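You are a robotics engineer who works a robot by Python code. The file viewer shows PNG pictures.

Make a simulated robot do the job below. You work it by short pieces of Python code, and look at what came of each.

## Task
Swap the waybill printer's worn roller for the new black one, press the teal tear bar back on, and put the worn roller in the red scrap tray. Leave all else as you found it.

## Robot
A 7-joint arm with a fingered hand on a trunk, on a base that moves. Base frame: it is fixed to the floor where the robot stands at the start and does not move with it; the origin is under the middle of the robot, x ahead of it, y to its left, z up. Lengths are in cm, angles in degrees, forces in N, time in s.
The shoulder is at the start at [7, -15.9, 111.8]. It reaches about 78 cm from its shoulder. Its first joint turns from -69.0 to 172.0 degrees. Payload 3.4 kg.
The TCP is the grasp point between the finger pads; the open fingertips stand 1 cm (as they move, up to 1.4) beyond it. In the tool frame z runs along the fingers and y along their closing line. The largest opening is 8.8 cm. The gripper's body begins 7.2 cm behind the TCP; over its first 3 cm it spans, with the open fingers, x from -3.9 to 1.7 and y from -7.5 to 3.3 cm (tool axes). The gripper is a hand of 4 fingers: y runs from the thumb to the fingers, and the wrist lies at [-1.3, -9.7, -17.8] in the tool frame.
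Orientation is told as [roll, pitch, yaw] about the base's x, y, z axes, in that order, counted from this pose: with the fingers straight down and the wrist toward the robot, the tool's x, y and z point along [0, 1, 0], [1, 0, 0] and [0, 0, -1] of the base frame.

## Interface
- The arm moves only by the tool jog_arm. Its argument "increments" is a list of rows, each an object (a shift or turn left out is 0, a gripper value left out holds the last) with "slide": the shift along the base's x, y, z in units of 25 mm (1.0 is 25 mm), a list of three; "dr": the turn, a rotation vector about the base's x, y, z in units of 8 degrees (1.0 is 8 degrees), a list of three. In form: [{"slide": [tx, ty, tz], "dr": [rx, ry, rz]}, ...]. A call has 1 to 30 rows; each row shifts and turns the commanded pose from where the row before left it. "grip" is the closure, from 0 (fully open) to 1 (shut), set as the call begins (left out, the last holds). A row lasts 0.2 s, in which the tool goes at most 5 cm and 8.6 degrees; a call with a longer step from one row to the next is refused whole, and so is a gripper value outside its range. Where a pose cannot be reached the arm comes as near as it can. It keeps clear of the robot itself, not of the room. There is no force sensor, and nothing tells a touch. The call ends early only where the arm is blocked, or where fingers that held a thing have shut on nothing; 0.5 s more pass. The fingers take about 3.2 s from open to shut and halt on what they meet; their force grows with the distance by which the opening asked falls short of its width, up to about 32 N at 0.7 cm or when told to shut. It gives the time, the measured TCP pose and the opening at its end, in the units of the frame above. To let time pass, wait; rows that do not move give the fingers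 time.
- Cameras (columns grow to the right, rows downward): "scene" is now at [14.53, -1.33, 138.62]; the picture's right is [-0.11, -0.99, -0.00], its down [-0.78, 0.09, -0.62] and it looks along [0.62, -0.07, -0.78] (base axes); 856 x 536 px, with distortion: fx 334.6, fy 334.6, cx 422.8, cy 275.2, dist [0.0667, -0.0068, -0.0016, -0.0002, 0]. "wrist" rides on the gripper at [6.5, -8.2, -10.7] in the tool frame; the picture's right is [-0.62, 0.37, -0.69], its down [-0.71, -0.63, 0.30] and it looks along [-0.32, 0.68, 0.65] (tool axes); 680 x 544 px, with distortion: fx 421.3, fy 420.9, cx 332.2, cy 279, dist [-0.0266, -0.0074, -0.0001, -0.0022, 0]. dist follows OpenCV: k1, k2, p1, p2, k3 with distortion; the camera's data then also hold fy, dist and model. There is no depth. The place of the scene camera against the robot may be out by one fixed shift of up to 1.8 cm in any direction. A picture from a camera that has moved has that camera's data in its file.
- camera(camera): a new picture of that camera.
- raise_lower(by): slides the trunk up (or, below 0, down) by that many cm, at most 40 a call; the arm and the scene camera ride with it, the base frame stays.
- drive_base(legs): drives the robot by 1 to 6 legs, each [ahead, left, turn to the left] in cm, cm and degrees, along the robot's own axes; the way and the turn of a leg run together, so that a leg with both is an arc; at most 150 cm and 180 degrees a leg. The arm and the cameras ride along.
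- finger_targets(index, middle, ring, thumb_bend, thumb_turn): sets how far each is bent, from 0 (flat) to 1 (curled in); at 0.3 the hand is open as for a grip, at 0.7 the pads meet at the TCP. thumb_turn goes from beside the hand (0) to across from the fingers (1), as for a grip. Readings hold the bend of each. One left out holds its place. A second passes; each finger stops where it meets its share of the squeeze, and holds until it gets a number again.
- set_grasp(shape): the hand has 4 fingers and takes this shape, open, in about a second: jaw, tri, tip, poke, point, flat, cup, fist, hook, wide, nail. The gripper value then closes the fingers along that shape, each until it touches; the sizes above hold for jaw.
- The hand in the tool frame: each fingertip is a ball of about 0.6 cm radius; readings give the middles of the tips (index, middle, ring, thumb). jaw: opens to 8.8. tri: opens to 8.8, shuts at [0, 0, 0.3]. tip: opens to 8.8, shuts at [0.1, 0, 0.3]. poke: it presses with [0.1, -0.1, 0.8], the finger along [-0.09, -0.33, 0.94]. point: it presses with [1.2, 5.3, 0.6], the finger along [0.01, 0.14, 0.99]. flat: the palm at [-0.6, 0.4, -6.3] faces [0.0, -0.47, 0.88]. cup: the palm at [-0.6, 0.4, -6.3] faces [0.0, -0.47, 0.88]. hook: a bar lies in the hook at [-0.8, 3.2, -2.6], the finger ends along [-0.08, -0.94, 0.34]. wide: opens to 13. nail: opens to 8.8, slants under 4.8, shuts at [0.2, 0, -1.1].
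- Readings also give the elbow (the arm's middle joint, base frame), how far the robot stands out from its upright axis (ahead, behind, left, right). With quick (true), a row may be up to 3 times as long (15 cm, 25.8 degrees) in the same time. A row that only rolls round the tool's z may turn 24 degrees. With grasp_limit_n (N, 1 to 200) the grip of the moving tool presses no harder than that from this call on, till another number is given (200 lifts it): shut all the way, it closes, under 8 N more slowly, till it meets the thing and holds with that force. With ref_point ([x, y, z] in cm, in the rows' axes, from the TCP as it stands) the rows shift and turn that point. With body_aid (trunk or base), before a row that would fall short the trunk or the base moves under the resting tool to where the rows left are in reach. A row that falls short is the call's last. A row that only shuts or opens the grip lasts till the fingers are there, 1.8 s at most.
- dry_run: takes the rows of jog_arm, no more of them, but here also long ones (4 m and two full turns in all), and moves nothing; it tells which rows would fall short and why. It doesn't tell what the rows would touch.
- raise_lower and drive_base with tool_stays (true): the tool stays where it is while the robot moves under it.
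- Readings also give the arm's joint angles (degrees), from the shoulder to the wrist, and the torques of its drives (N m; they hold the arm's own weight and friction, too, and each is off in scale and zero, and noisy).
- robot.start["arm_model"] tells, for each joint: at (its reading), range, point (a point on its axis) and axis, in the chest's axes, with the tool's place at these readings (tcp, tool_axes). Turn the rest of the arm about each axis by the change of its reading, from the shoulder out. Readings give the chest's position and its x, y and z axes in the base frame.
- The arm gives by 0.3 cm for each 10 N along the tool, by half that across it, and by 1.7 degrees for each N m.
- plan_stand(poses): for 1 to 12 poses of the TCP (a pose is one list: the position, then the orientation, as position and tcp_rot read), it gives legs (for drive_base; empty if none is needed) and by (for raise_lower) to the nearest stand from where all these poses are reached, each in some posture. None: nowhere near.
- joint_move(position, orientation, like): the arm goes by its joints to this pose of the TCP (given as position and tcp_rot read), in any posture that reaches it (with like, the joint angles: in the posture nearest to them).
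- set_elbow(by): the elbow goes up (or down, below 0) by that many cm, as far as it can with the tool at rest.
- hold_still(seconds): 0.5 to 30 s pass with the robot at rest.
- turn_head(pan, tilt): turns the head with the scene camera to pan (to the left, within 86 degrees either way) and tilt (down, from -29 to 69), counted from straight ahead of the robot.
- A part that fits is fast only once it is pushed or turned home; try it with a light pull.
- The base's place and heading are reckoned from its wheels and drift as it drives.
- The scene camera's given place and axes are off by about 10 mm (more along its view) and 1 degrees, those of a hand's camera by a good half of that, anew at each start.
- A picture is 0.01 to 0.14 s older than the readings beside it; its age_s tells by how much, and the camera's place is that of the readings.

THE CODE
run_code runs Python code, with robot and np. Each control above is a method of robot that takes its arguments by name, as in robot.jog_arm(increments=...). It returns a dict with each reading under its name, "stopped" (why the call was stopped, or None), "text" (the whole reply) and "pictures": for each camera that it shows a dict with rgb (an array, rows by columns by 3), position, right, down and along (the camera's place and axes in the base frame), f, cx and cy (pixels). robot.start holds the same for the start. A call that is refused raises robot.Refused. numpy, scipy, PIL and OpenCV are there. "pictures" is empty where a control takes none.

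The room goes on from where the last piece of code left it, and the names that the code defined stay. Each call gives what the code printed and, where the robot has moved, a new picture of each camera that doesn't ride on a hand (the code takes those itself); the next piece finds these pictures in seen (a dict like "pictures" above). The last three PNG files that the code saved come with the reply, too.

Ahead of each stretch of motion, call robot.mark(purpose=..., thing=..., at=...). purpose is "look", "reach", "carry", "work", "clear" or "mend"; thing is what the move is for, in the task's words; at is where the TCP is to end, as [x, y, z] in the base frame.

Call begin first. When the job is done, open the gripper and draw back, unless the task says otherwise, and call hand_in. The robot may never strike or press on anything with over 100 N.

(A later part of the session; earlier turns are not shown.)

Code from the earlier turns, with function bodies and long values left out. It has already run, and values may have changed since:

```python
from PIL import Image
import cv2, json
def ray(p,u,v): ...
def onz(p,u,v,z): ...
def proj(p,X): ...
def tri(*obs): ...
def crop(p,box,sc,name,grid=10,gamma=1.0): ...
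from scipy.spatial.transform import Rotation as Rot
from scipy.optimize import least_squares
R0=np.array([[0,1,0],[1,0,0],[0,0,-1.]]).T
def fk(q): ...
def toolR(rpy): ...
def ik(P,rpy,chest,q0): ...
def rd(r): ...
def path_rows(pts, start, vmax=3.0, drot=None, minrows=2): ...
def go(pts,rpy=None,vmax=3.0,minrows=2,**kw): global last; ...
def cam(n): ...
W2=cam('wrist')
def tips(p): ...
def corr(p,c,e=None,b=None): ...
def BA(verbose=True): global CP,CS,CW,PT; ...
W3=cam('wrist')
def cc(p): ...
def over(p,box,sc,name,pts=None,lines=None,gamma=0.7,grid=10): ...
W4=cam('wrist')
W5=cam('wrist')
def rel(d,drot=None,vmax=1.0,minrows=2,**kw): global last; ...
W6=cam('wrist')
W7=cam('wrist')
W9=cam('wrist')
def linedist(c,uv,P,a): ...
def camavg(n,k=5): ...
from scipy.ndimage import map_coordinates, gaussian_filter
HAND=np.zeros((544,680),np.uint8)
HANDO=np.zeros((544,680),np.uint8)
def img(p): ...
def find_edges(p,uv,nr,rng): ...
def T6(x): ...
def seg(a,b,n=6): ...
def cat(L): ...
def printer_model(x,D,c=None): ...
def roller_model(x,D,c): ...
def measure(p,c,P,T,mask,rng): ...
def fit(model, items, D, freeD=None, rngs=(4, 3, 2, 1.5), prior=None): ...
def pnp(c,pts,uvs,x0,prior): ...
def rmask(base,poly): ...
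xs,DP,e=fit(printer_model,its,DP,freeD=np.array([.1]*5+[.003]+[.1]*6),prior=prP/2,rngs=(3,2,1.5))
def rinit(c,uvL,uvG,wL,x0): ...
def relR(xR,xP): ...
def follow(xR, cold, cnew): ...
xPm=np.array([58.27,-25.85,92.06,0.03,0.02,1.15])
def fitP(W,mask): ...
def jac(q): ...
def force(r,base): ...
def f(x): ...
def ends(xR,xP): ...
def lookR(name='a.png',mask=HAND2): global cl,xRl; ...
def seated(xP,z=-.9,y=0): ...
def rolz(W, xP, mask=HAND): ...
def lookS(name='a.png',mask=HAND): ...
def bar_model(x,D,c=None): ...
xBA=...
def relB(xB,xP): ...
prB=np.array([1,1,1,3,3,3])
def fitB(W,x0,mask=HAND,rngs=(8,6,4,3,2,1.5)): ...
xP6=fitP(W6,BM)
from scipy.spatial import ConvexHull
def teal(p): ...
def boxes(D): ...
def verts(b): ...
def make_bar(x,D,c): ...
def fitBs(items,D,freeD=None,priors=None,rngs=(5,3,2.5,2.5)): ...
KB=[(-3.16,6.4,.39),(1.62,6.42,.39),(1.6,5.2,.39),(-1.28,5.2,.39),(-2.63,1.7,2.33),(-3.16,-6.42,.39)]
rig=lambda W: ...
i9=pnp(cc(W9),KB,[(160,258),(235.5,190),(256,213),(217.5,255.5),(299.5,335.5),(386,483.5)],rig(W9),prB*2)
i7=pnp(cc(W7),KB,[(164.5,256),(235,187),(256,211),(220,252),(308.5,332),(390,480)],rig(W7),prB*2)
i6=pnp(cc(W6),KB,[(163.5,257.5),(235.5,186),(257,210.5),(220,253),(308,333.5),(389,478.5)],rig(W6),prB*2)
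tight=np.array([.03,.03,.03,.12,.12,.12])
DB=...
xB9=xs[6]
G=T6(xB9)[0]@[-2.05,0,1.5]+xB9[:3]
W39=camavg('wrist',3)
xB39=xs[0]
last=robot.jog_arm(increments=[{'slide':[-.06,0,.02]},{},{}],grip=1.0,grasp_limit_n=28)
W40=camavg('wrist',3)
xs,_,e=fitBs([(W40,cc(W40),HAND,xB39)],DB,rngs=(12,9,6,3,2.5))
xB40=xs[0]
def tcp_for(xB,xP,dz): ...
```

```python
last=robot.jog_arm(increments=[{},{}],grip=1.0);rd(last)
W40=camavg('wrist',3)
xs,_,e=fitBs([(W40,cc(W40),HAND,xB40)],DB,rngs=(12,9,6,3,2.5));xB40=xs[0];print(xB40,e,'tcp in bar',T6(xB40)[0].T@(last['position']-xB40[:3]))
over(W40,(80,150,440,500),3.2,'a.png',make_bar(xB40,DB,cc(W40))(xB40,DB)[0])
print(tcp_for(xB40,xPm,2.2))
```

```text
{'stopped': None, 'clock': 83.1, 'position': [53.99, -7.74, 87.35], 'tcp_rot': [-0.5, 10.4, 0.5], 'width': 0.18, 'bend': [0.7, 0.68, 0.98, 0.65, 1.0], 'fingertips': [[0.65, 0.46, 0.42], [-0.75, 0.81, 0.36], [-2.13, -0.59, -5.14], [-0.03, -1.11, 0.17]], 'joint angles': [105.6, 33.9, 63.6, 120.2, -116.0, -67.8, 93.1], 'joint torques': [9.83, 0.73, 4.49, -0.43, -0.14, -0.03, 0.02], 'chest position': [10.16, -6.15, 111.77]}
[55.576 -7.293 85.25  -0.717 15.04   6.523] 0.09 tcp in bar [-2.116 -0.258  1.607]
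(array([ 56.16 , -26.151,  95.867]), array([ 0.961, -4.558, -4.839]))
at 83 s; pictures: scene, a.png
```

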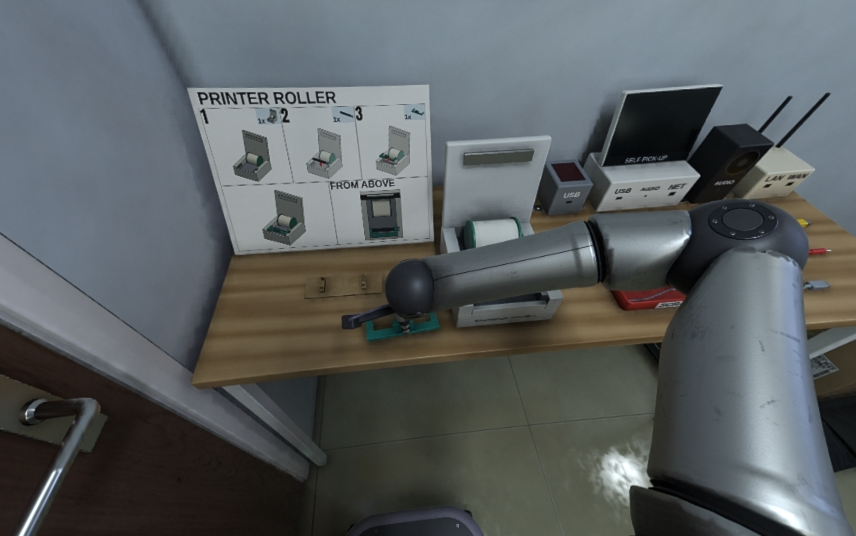

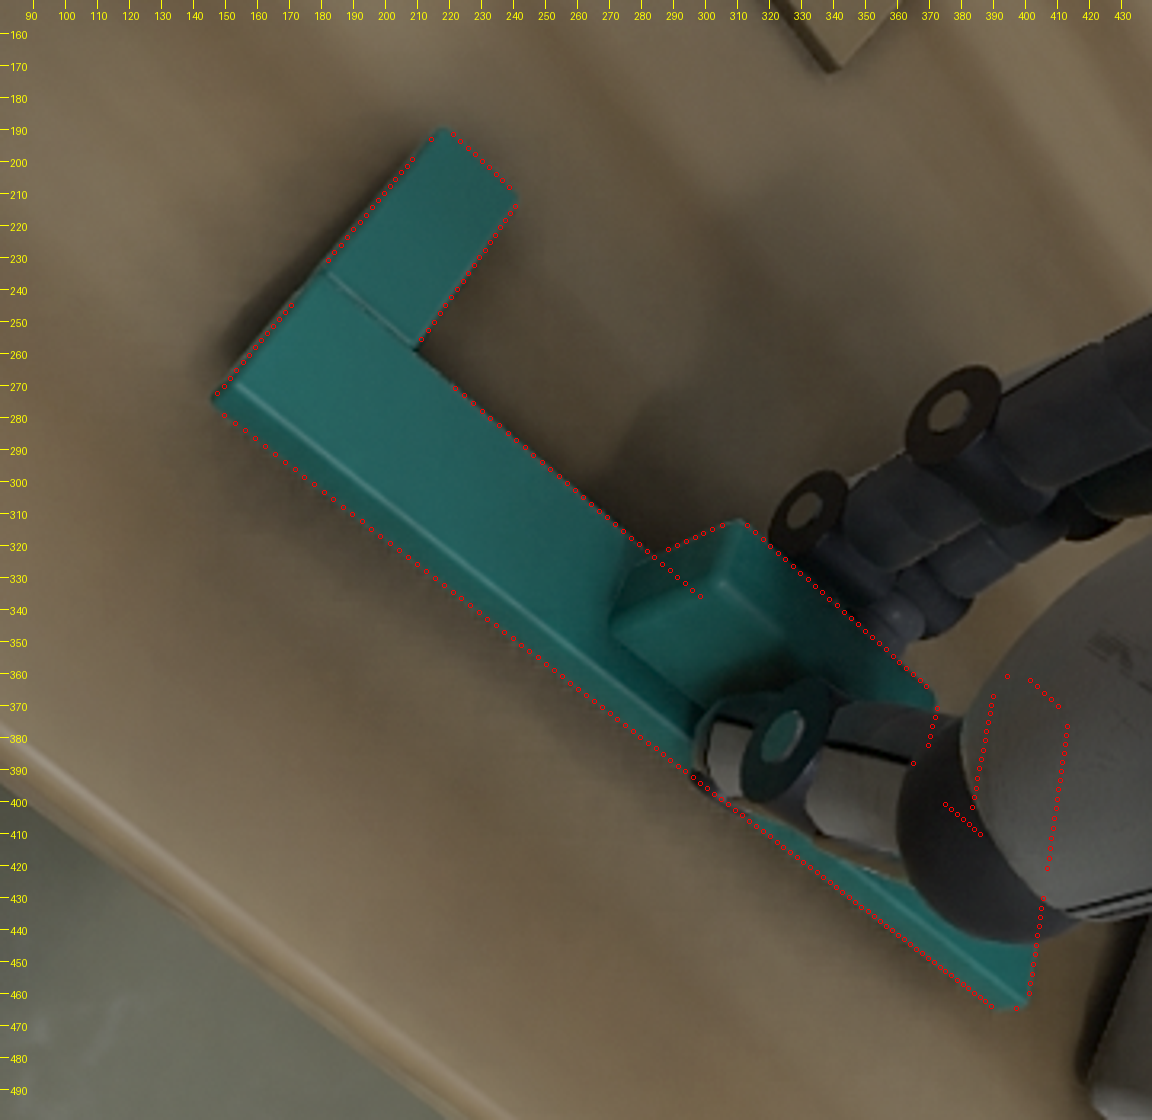

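```python
Pt,rpy=tcp_for(xB40,xPm,2.4)
robot.mark(purpose='carry',thing='teal tear bar',at=(Pt-[0,0,2.4]).round(1).tolist())
go([[54.3,-7.7,98],[Pt[0],Pt[1],98.5],Pt],rpy,vmax=2.8)
xBl,cl=xB40,cc(W40)
def lookB(name='a.png',rngs=(12,9,6,3,2.5)):
    global xBl,cl,xPl
    W=camavg('wrist',4);c=cc(W);x0=follow(xBl,cl,c)
    xs,_,e=fitBs([(W,c,HAND,x0)],DB,rngs=rngs);xB=xs[0]
    m=HAND.copy();R,t=T6(xB)
    for b in boxes(DB):
        u=proj(c,verts(b)@R.T+t);mm=np.zeros_like(m);cv2.fillPoly(mm,[u[ConvexHull(u).vertices].round().astype(np.int32)],1);m|=cv2.dilate(mm,np.ones((7,7),np.uint8))
    xP=fitP(W,m)
    print('printer',xP.round(2),'bar rel',relB(xB,xP),'rigid',relB(x0,xP),'vs mean printer',relB(xB,xPm),e)
    xBl,cl,xPl=xB,c,xP
    over(W,(60,150,450,530),3.3,name,np.vstack([make_bar(xB,DB,c)(xB,DB)[0],printer_model(xP,DP)[0]]),gamma=.6);return W
W41=lookB()
```

```text
{'stopped': None, 'clock': 86.8, 'position': [56.06, -25.95, 95.97], 'tcp_rot': [1.2, -4.2, -4.5], 'width': 0.2, 'bend': [0.7, 0.68, 1.0, 0.65, 1.0], 'fingertips': [[0.65, 0.46, 0.42], [-0.75, 0.81, 0.36], [-2.13, -0.35, -5.43], [-0.03, -1.11, 0.17]], 'joint angles': [121.7, 76.8, 59.2, 133.1, -122.4, -65.7, 68.9], 'joint torques': [6.43, -2.52, 5.31, -0.45, -0.41, 0.2, 0.02], 'chest position': [10.18, -6.38, 111.69]}
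printer [ 58.27 -25.91  92.06   0.03   0.02   1.14] bar rel [-0.04  0.05  2.31 -1.26  2.05 -0.96] rigid [-0.04  0.05  2.32  0.01  0.35  0.3 ] vs mean printer [-0.04 -0.01  2.31 -1.26  2.04 -0.98] 0.08
at 87 s; pictures: scene, a.png
```

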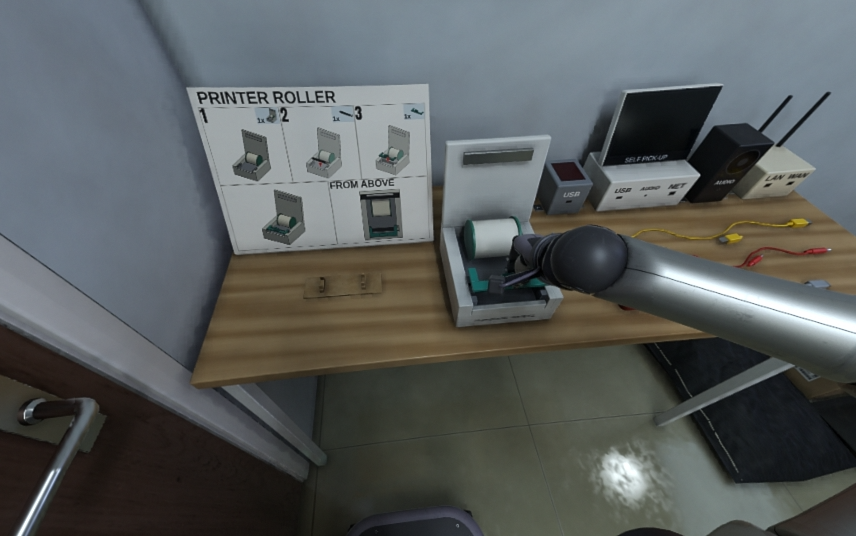

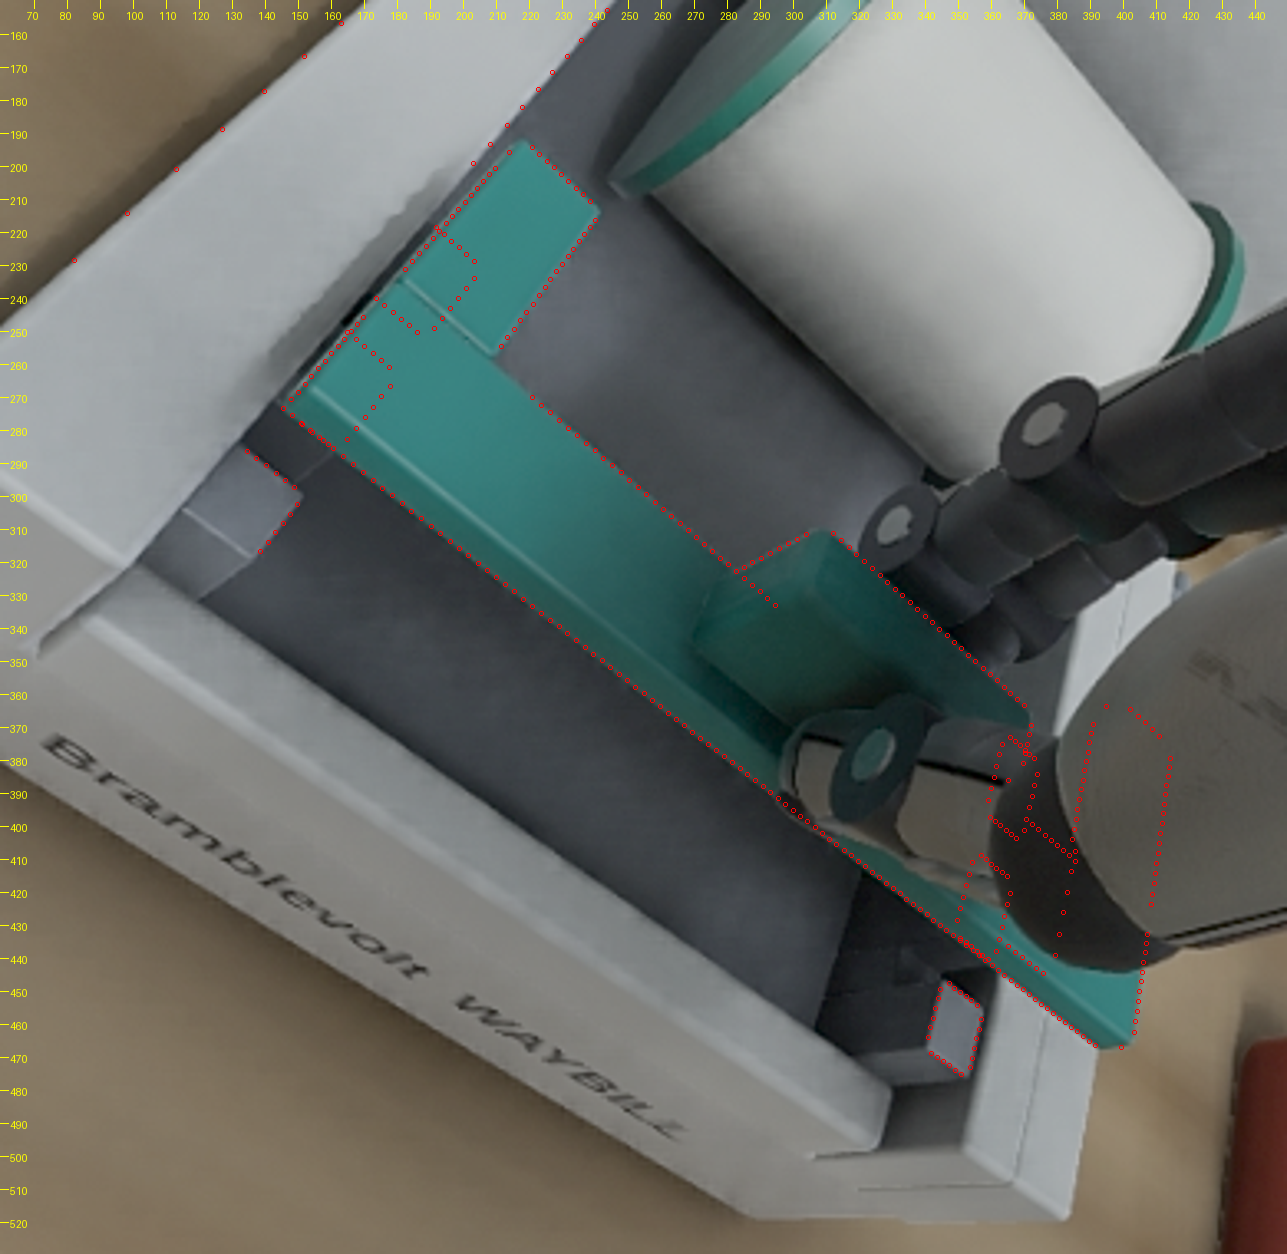

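```python
refB=(T6(xBl)[0]@[-2.1,0,0]+xBl[:3]-last['position']).round(2).tolist()
rel([.04,-.1,-1.1],drot=[1.4,-2.1,.95],vmax=0.4,ref_point=refB)
W42=lookB(rngs=(6,3,2.5));bB=np.array(last['joint torques'])
```

```text
{'stopped': None, 'clock': 88.1, 'position': [55.89, -26.26, 94.85], 'tcp_rot': [2.7, -6.3, -4.1], 'width': 0.21, 'bend': [0.7, 0.68, 1.0, 0.65, 1.0], 'fingertips': [[0.65, 0.46, 0.42], [-0.75, 0.81, 0.36], [-2.13, -0.35, -5.43], [-0.03, -1.11, 0.17]], 'joint angles': [120.1, 79.1, 57.8, 134.2, -127.2, -62.2, 70.3], 'joint torques': [5.98, -2.34, 5.25, -0.67, -0.42, 0.3, 0.05], 'chest position': [10.17, -6.38, 111.69]}
printer [ 58.24 -25.73  92.01   0.02   0.02   1.13] bar rel [ 0.05 -0.05  1.2  -0.14 -0.25 -0.87] rigid [ 0.06 -0.04  1.19  0.04 -0.21 -0.43] vs mean printer [ 0.03  0.07  1.14 -0.15 -0.25 -0.89] 0.07
at 88 s; pictures: scene, a.png
```

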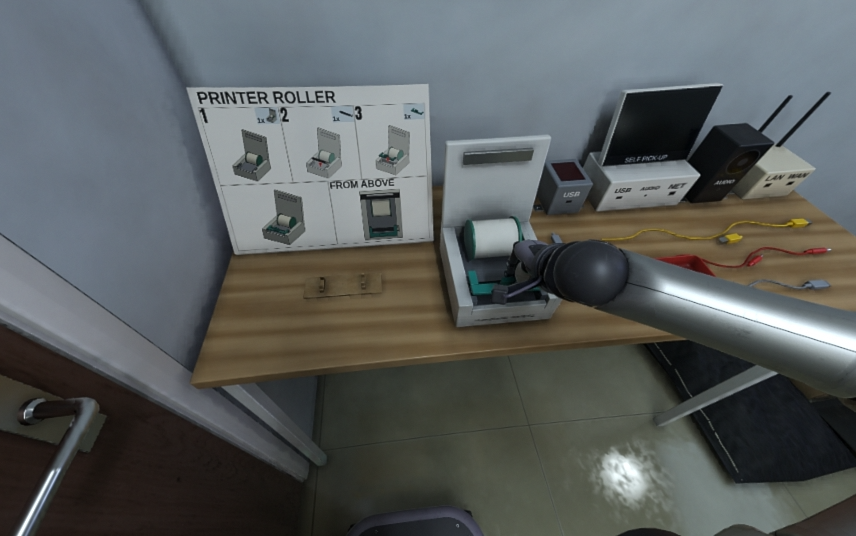

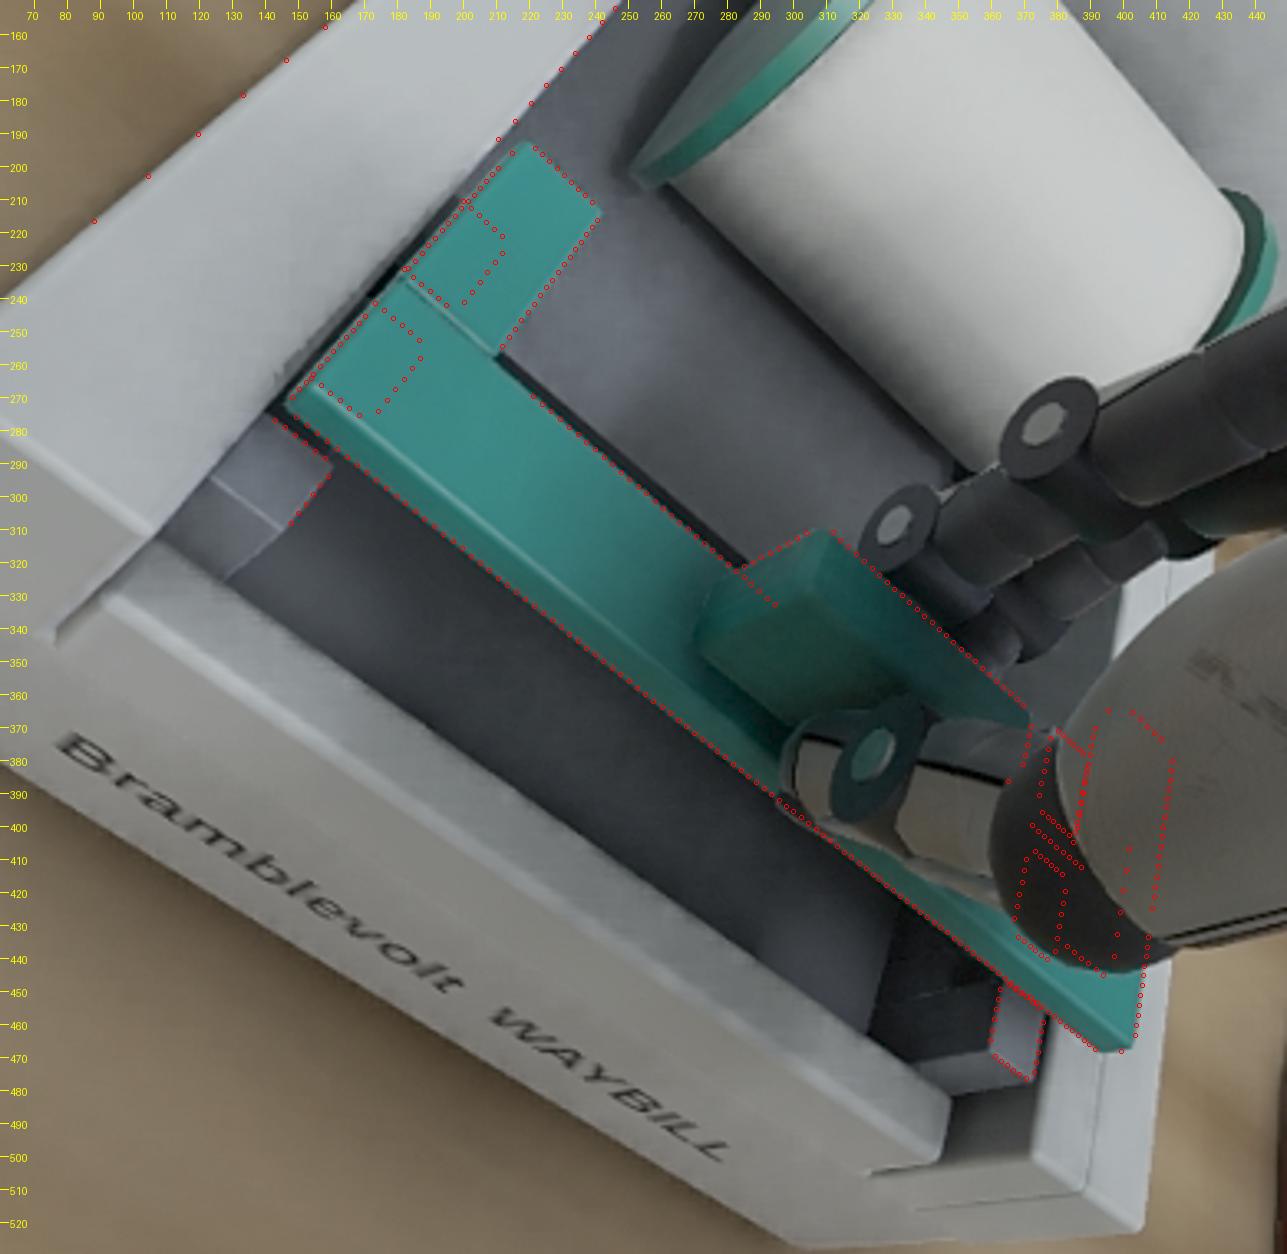

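```python
last=robot.jog_arm(increments=[{'slide':[-.02,0,-.02],'dr':[.02,.01,.06]},{'slide':[0,0,-.04],'dr':[.01,.01,.04]},{'slide':[0,0,-.06]},{'slide':[0,0,-.08]},{'slide':[0,0,-.06]}],ref_point=refB);rd(last)
W43=lookB(rngs=(6,3,2.5));print(force(last,bB))
```

```text
{'stopped': None, 'clock': 89.4, 'position': [55.98, -26.21, 94.27], 'tcp_rot': [3.1, -6.3, -3.1], 'width': 0.1, 'bend': [0.68, 0.68, 1.0, 0.65, 1.0], 'fingertips': [[0.72, 0.45, 0.39], [-0.75, 0.81, 0.36], [-2.13, -0.35, -5.43], [0.02, -1.08, 0.16]], 'joint angles': [119.5, 80.0, 57.1, 134.1, -127.8, -60.2, 69.4], 'joint torques': [5.92, -2.36, 5.25, -0.26, -0.41, 0.31, 0.07], 'chest position': [10.16, -6.38, 111.69]}
printer [ 58.21 -25.84  92.09   0.06   0.01   1.23] bar rel [-0.02 -0.06  0.59 -0.24  0.23 -0.34] rigid [-0.03 -0.06  0.6   0.48 -0.29  0.26] vs mean printer [-0.09 -0.05  0.62 -0.21  0.23 -0.26] 0.11
[ 0.6 -0.2 -0.4]
at 89 s; pictures: scene, a.png
```

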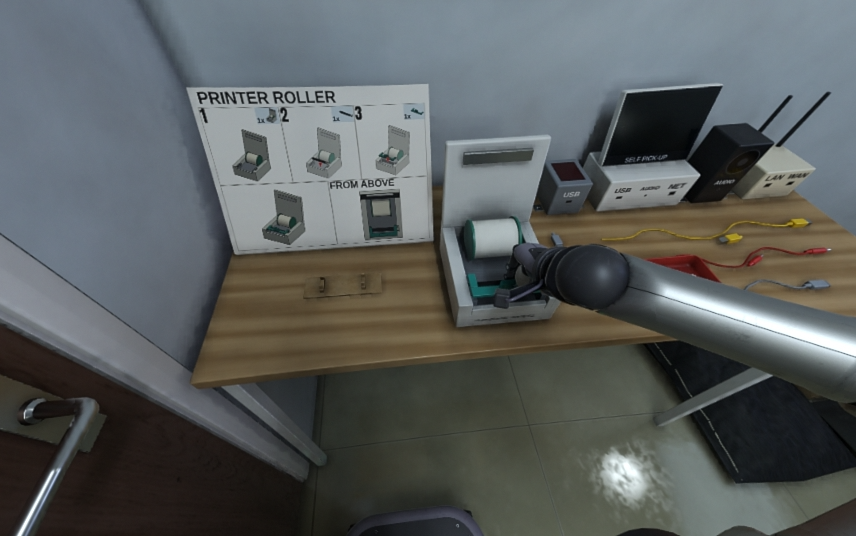

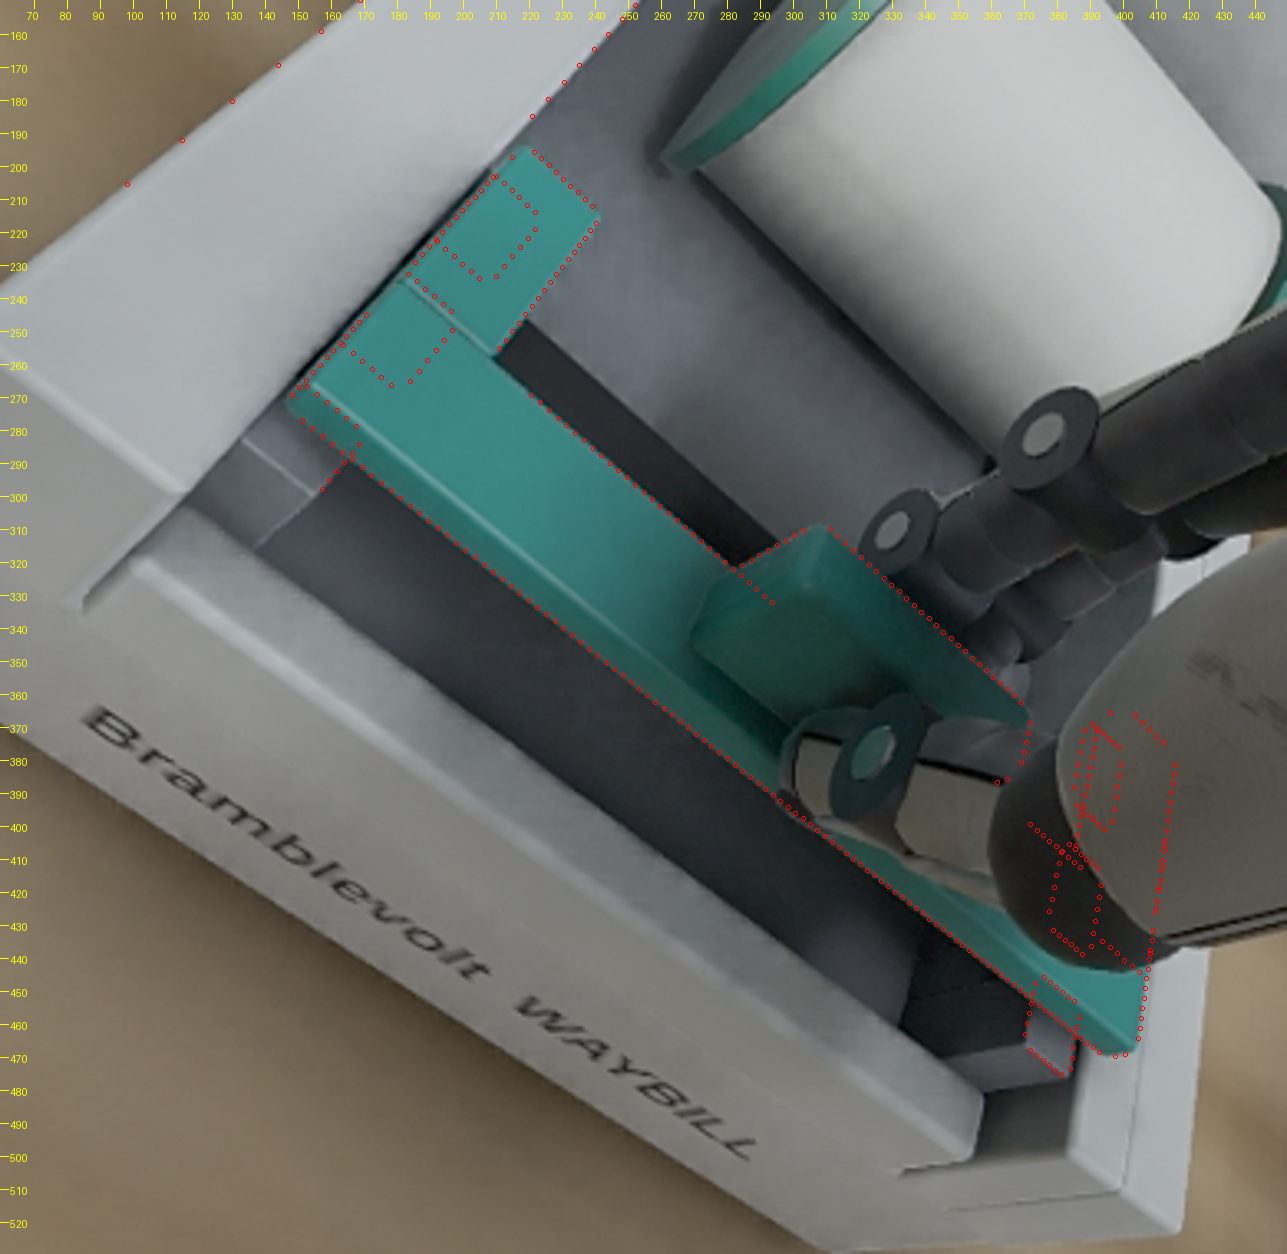

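```python
bB=(bB+np.array(last['joint torques']))/2
robot.mark(purpose='work',thing='teal tear bar',at=[56,-26.2,93.6])
rel([0,0,-1.05],vmax=0.3)
W44=lookB(rngs=(9,6,3,2.5));print(force(last,bB))
```

```text
{'stopped': None, 'clock': 90.8, 'position': [55.94, -26.2, 93.68], 'tcp_rot': [3.2, -6.6, -3.1], 'width': 0.15, 'bend': [0.69, 0.68, 1.0, 0.65, 1.0], 'fingertips': [[0.72, 0.45, 0.39], [-0.75, 0.81, 0.36], [-2.13, -0.35, -5.43], [0.02, -1.08, 0.16]], 'joint angles': [118.7, 79.8, 56.4, 133.9, -129.6, -59.4, 70.3], 'joint torques': [2.04, -2.94, 1.4, -0.01, 0.46, -0.08, 0.02], 'chest position': [10.05, -6.34, 111.73]}
printer [ 58.24 -25.88  92.02   0.03   0.03   1.15] bar rel [ 0.01 -0.04  0.06  0.08 -0.09 -0.32] rigid [ 0.02 -0.03  0.04 -0.27 -0.08 -0.39] vs mean printer [-0.02 -0.07  0.02  0.08 -0.08 -0.32] 0.09
[-0.7 -1.2 10.6]
at 91 s; pictures: scene, a.png
```

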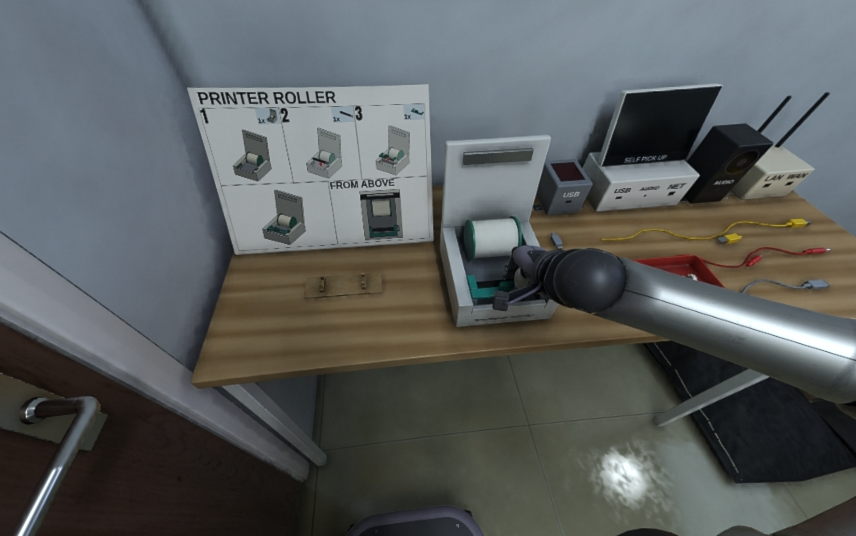

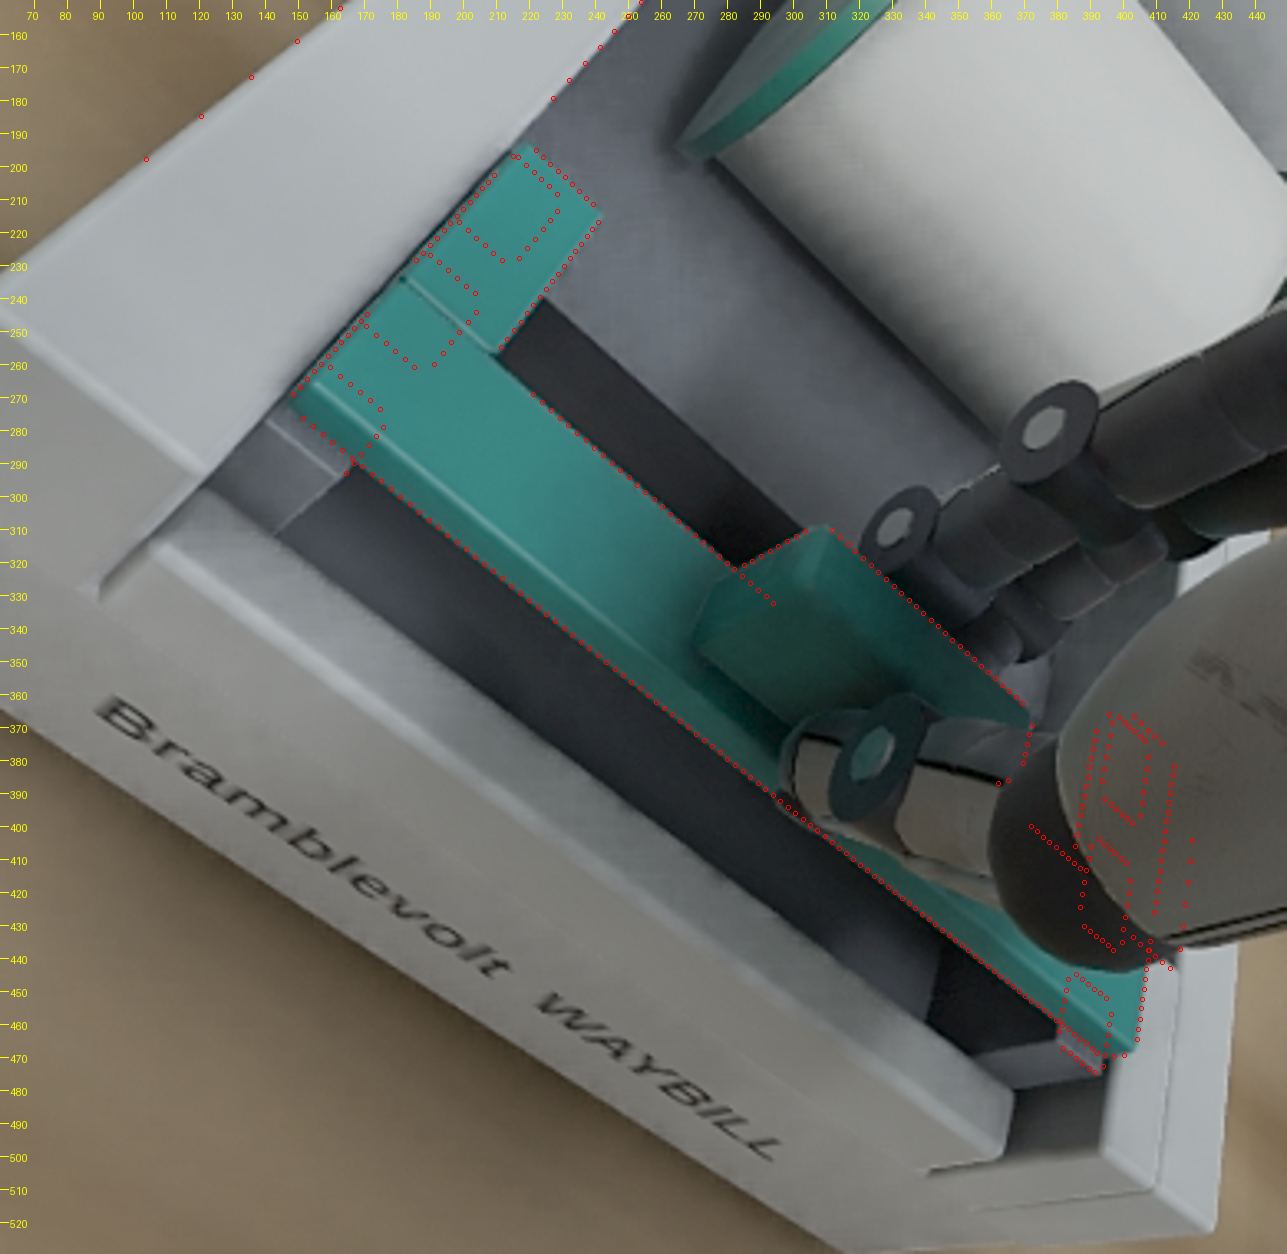

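```python
rel([0,0,-.45],vmax=0.25)
W45=lookB(rngs=(9,6,3,2.5));print(force(last,bB))
```

```text
{'stopped': None, 'clock': 91.6, 'position': [55.93, -26.19, 93.66], 'tcp_rot': [3.2, -6.8, -3.1], 'width': 0.15, 'bend': [0.69, 0.68, 1.0, 0.65, 1.0], 'fingertips': [[0.72, 0.45, 0.39], [-0.75, 0.81, 0.32], [-2.13, -0.35, -5.43], [0.02, -1.08, 0.16]], 'joint angles': [118.6, 79.7, 56.3, 133.8, -129.9, -59.1, 70.5], 'joint torques': [-0.81, -3.09, -1.31, 0.44, 1.15, -0.28, -0.03], 'chest position': [10.05, -6.32, 111.63]}
printer [ 58.12 -25.92  92.13  -0.13   0.07   1.17] bar rel [ 0.09 -0.03 -0.03  0.36 -0.12 -0.3 ] rigid [ 0.09 -0.02 -0.03  0.32 -0.33 -0.32] vs mean printer [-0.06 -0.1   0.05  0.2  -0.07 -0.28] 0.09
[-0.9 -2.3 18.1]
at 92 s; pictures: scene, a.png
```

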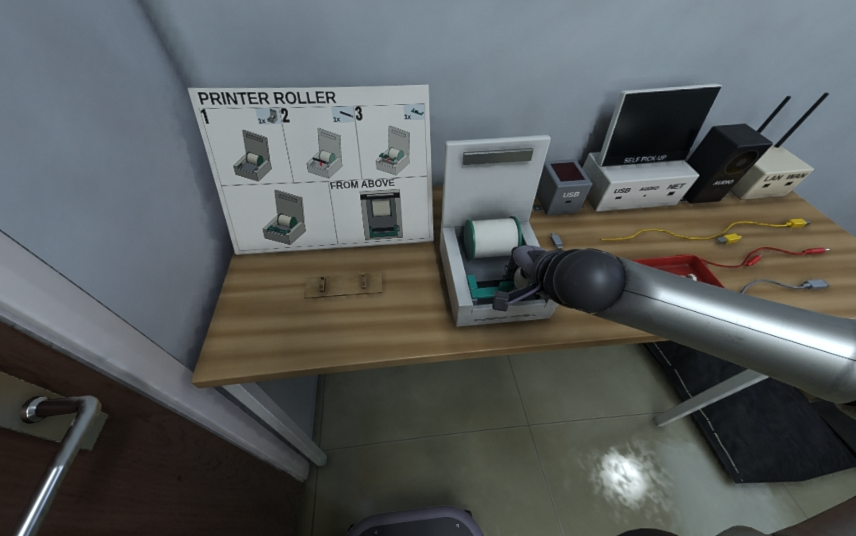

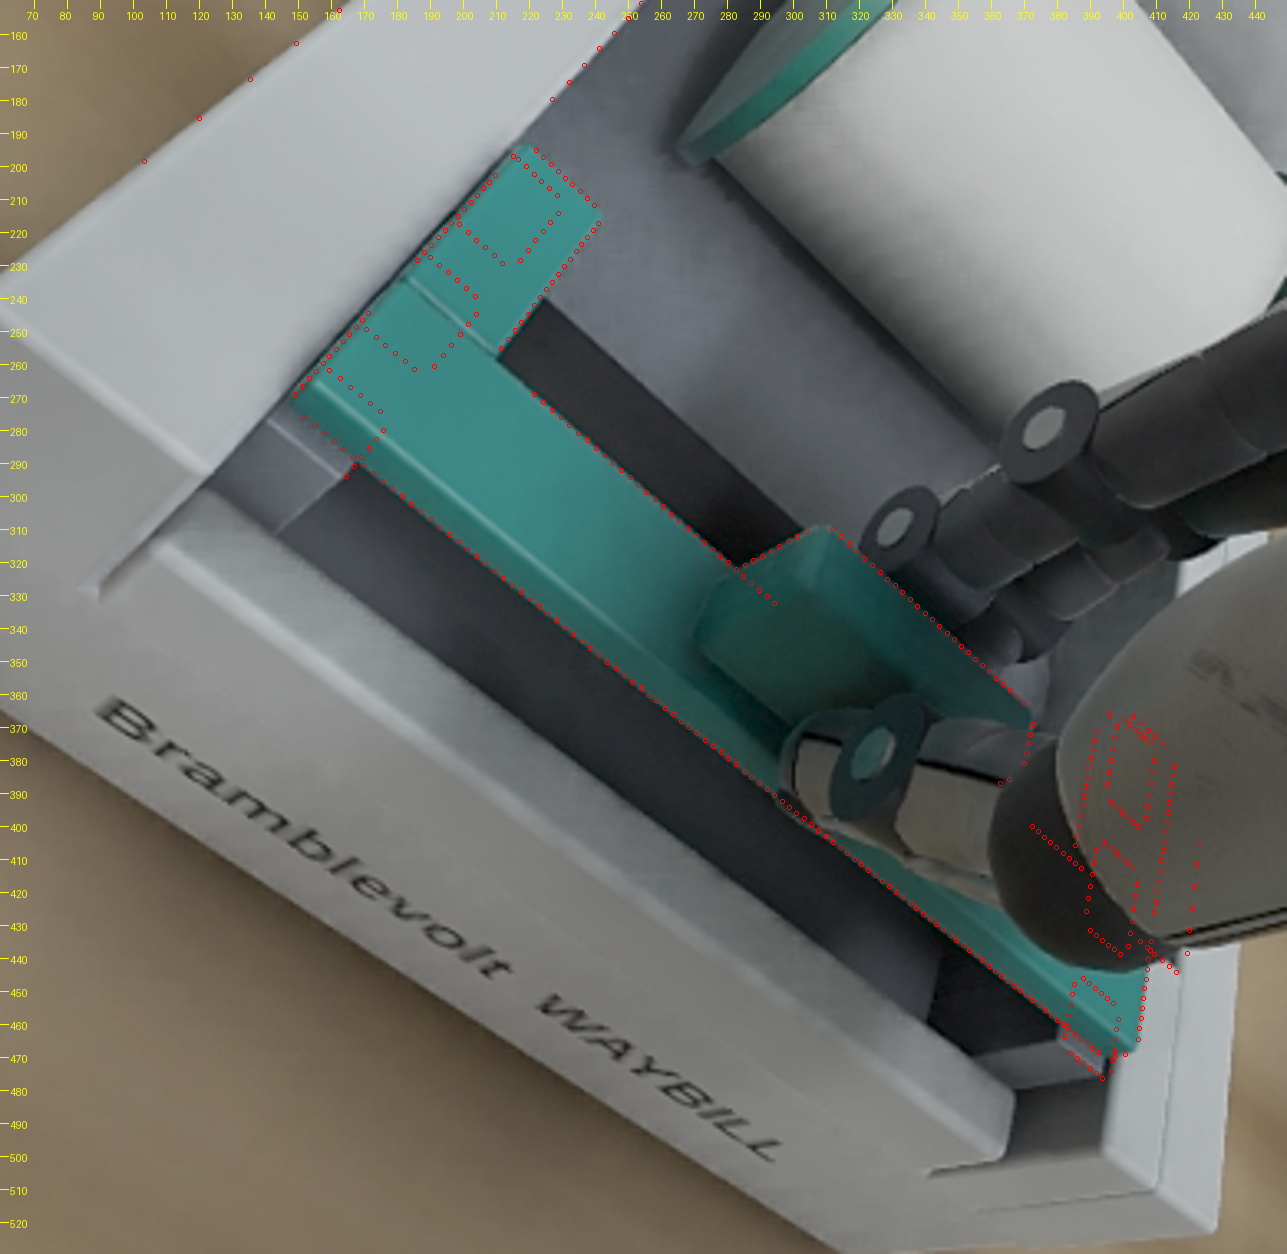

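```python
rel([0,0,1.11],vmax=0.3)
W46=lookB(rngs=(9,6,3,2.5));print(force(last,bB))
def strip(Ws,name):
    rows=[]
    for box in ((125,250,195,320),(355,425,425,495)):
        rows.append(np.hstack([np.array(Image.fromarray((255*(W['rgb']/255.)**.6).astype(np.uint8)).crop(box).resize((490,490),Image.BICUBIC)) for W in Ws]))
    Image.fromarray(np.vstack(rows)).save(name)
strip([W44,W45,W46],'b.png')
```

```text
{'stopped': None, 'clock': 92.9, 'position': [55.92, -26.17, 93.7], 'tcp_rot': [3.4, -6.3, -3.1], 'width': 0.1, 'bend': [0.68, 0.68, 1.0, 0.65, 1.0], 'fingertips': [[0.94, 0.5, 0.4], [-0.78, 0.77, 0.42], [-2.13, -0.35, -5.43], [-0.15, -1.08, 0.17]], 'joint angles': [119.1, 80.0, 56.4, 134.1, -128.8, -59.6, 69.9], 'joint torques': [6.69, -1.81, 5.38, -0.87, -0.42, -0.32, -0.11], 'chest position': [10.19, -6.26, 111.67]}
printer [ 58.24 -25.84  92.1    0.03   0.02   1.16] bar rel [-0.01 -0.04  0.09  0.01 -0.07 -0.31] rigid [-0.04 -0.01  0.12  0.21  0.45 -0.24] vs mean printer [-0.04 -0.03  0.13  0.01 -0.06 -0.31] 0.09
[ 3.6  3.3 -2.7]
at 93 s; pictures: scene, a.png, b.png
```

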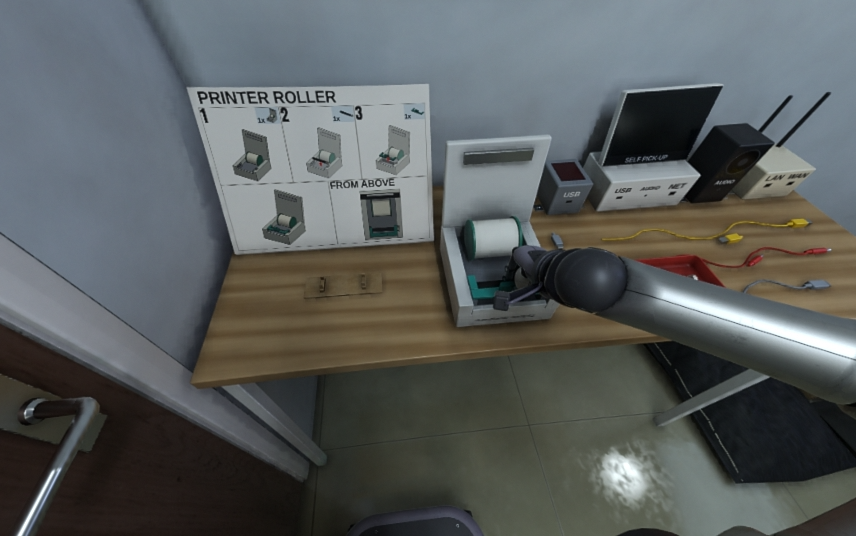

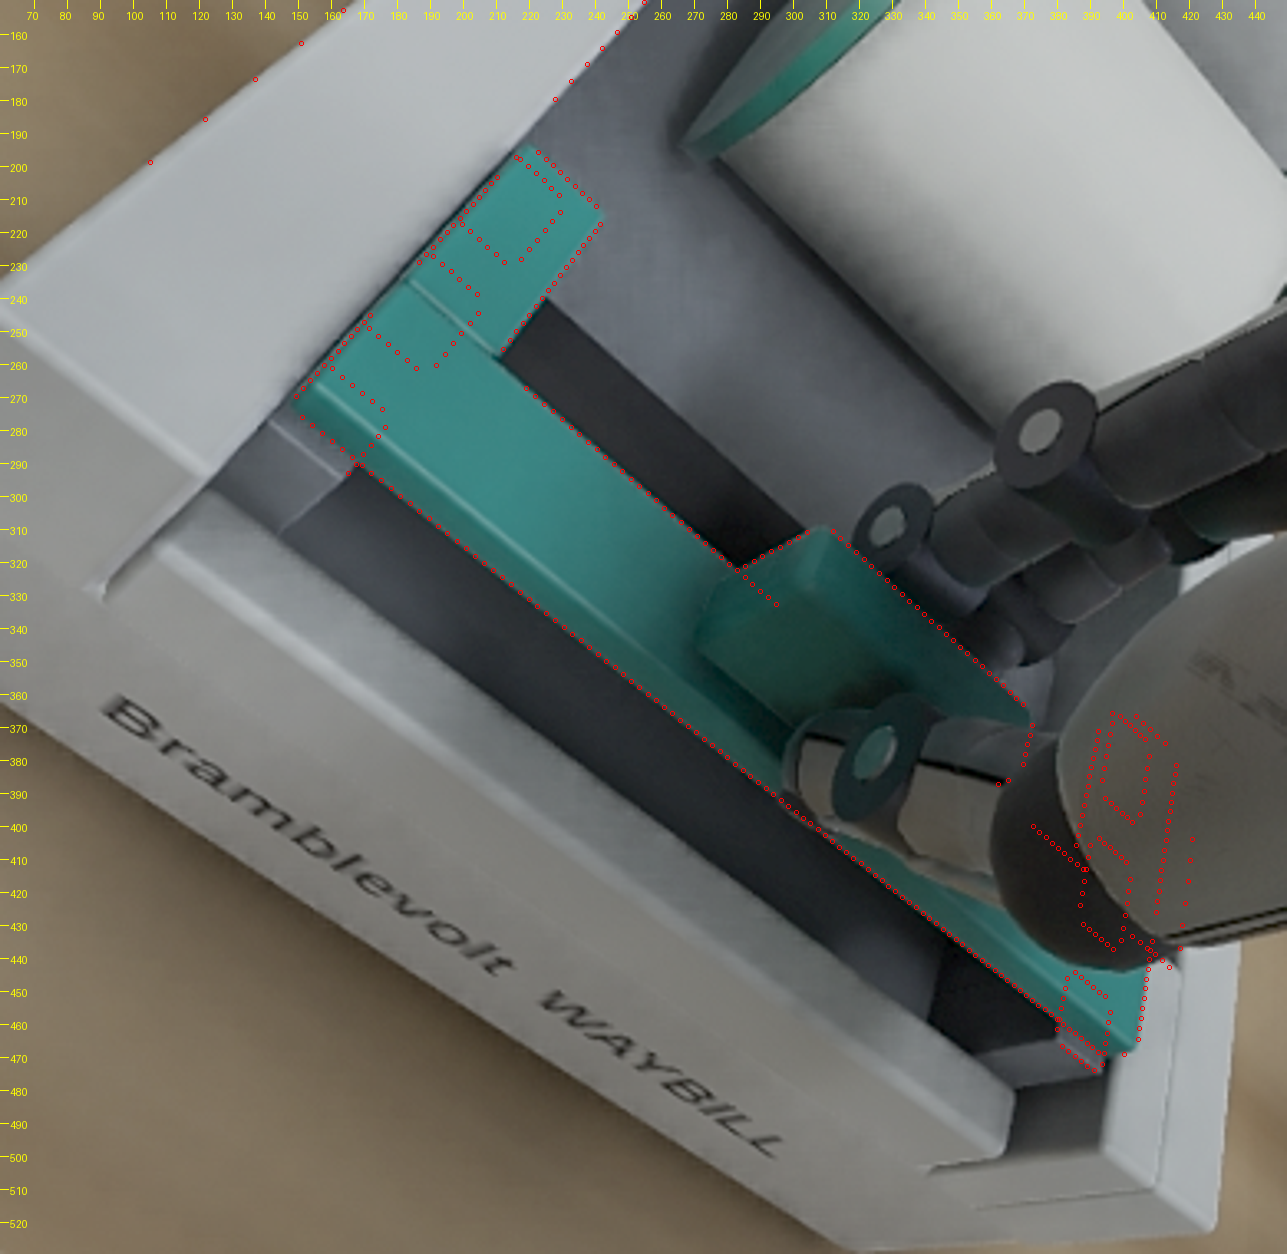

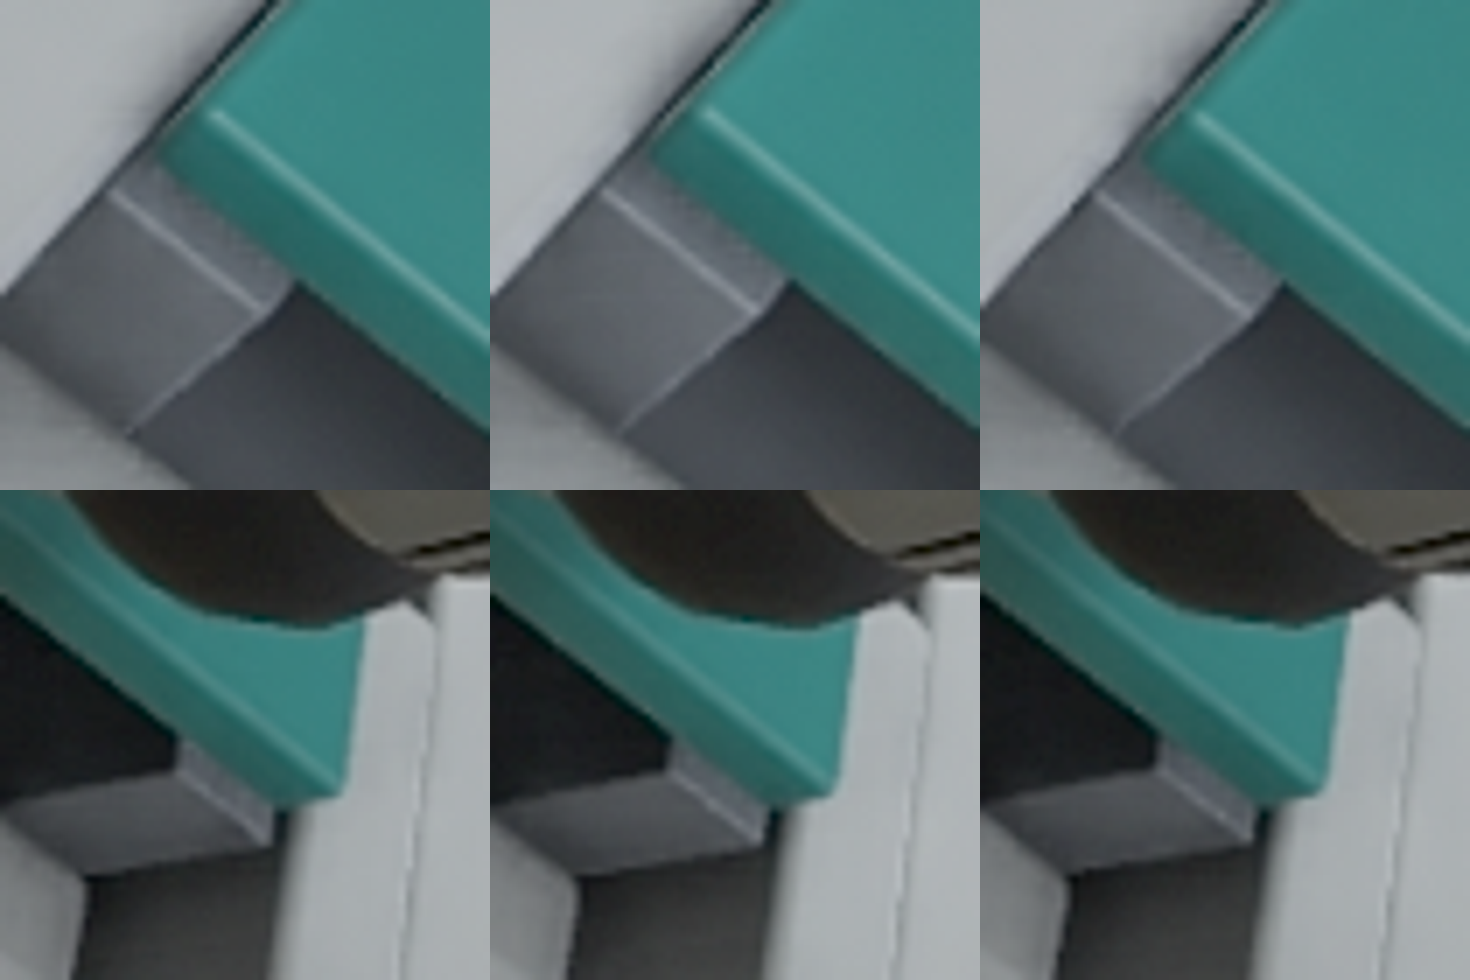

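```python
rel([0,0,.14],vmax=0.3)
W47=lookB(rngs=(9,6,3,2.5));print(force(last,bB))
strip([W44,W46,W47],'b.png')
```

```text
{'stopped': None, 'clock': 93.5, 'position': [55.92, -26.19, 93.72], 'tcp_rot': [3.4, -6.2, -3.1], 'width': 0.09, 'bend': [0.68, 0.68, 1.0, 0.65, 1.0], 'fingertips': [[0.94, 0.5, 0.4], [-0.78, 0.77, 0.42], [-2.13, -0.35, -5.43], [-0.15, -1.08, 0.17]], 'joint angles': [119.2, 80.0, 56.4, 134.1, -128.7, -59.7, 69.9], 'joint torques': [8.45, -2.84, 7.19, -1.08, -0.8, 0.12, 0.04], 'chest position': [10.22, -6.28, 111.67]}
printer [ 58.23 -25.85  92.11   0.03   0.03   1.17] bar rel [-0.   -0.04  0.08 -0.   -0.06 -0.33] rigid [-0.01 -0.06  0.09 -0.    0.05 -0.39] vs mean printer [-0.04 -0.03  0.13 -0.01 -0.05 -0.31] 0.09
[ 2.2  2.3 -6.5]
at 93 s; pictures: scene, a.png, b.png
```

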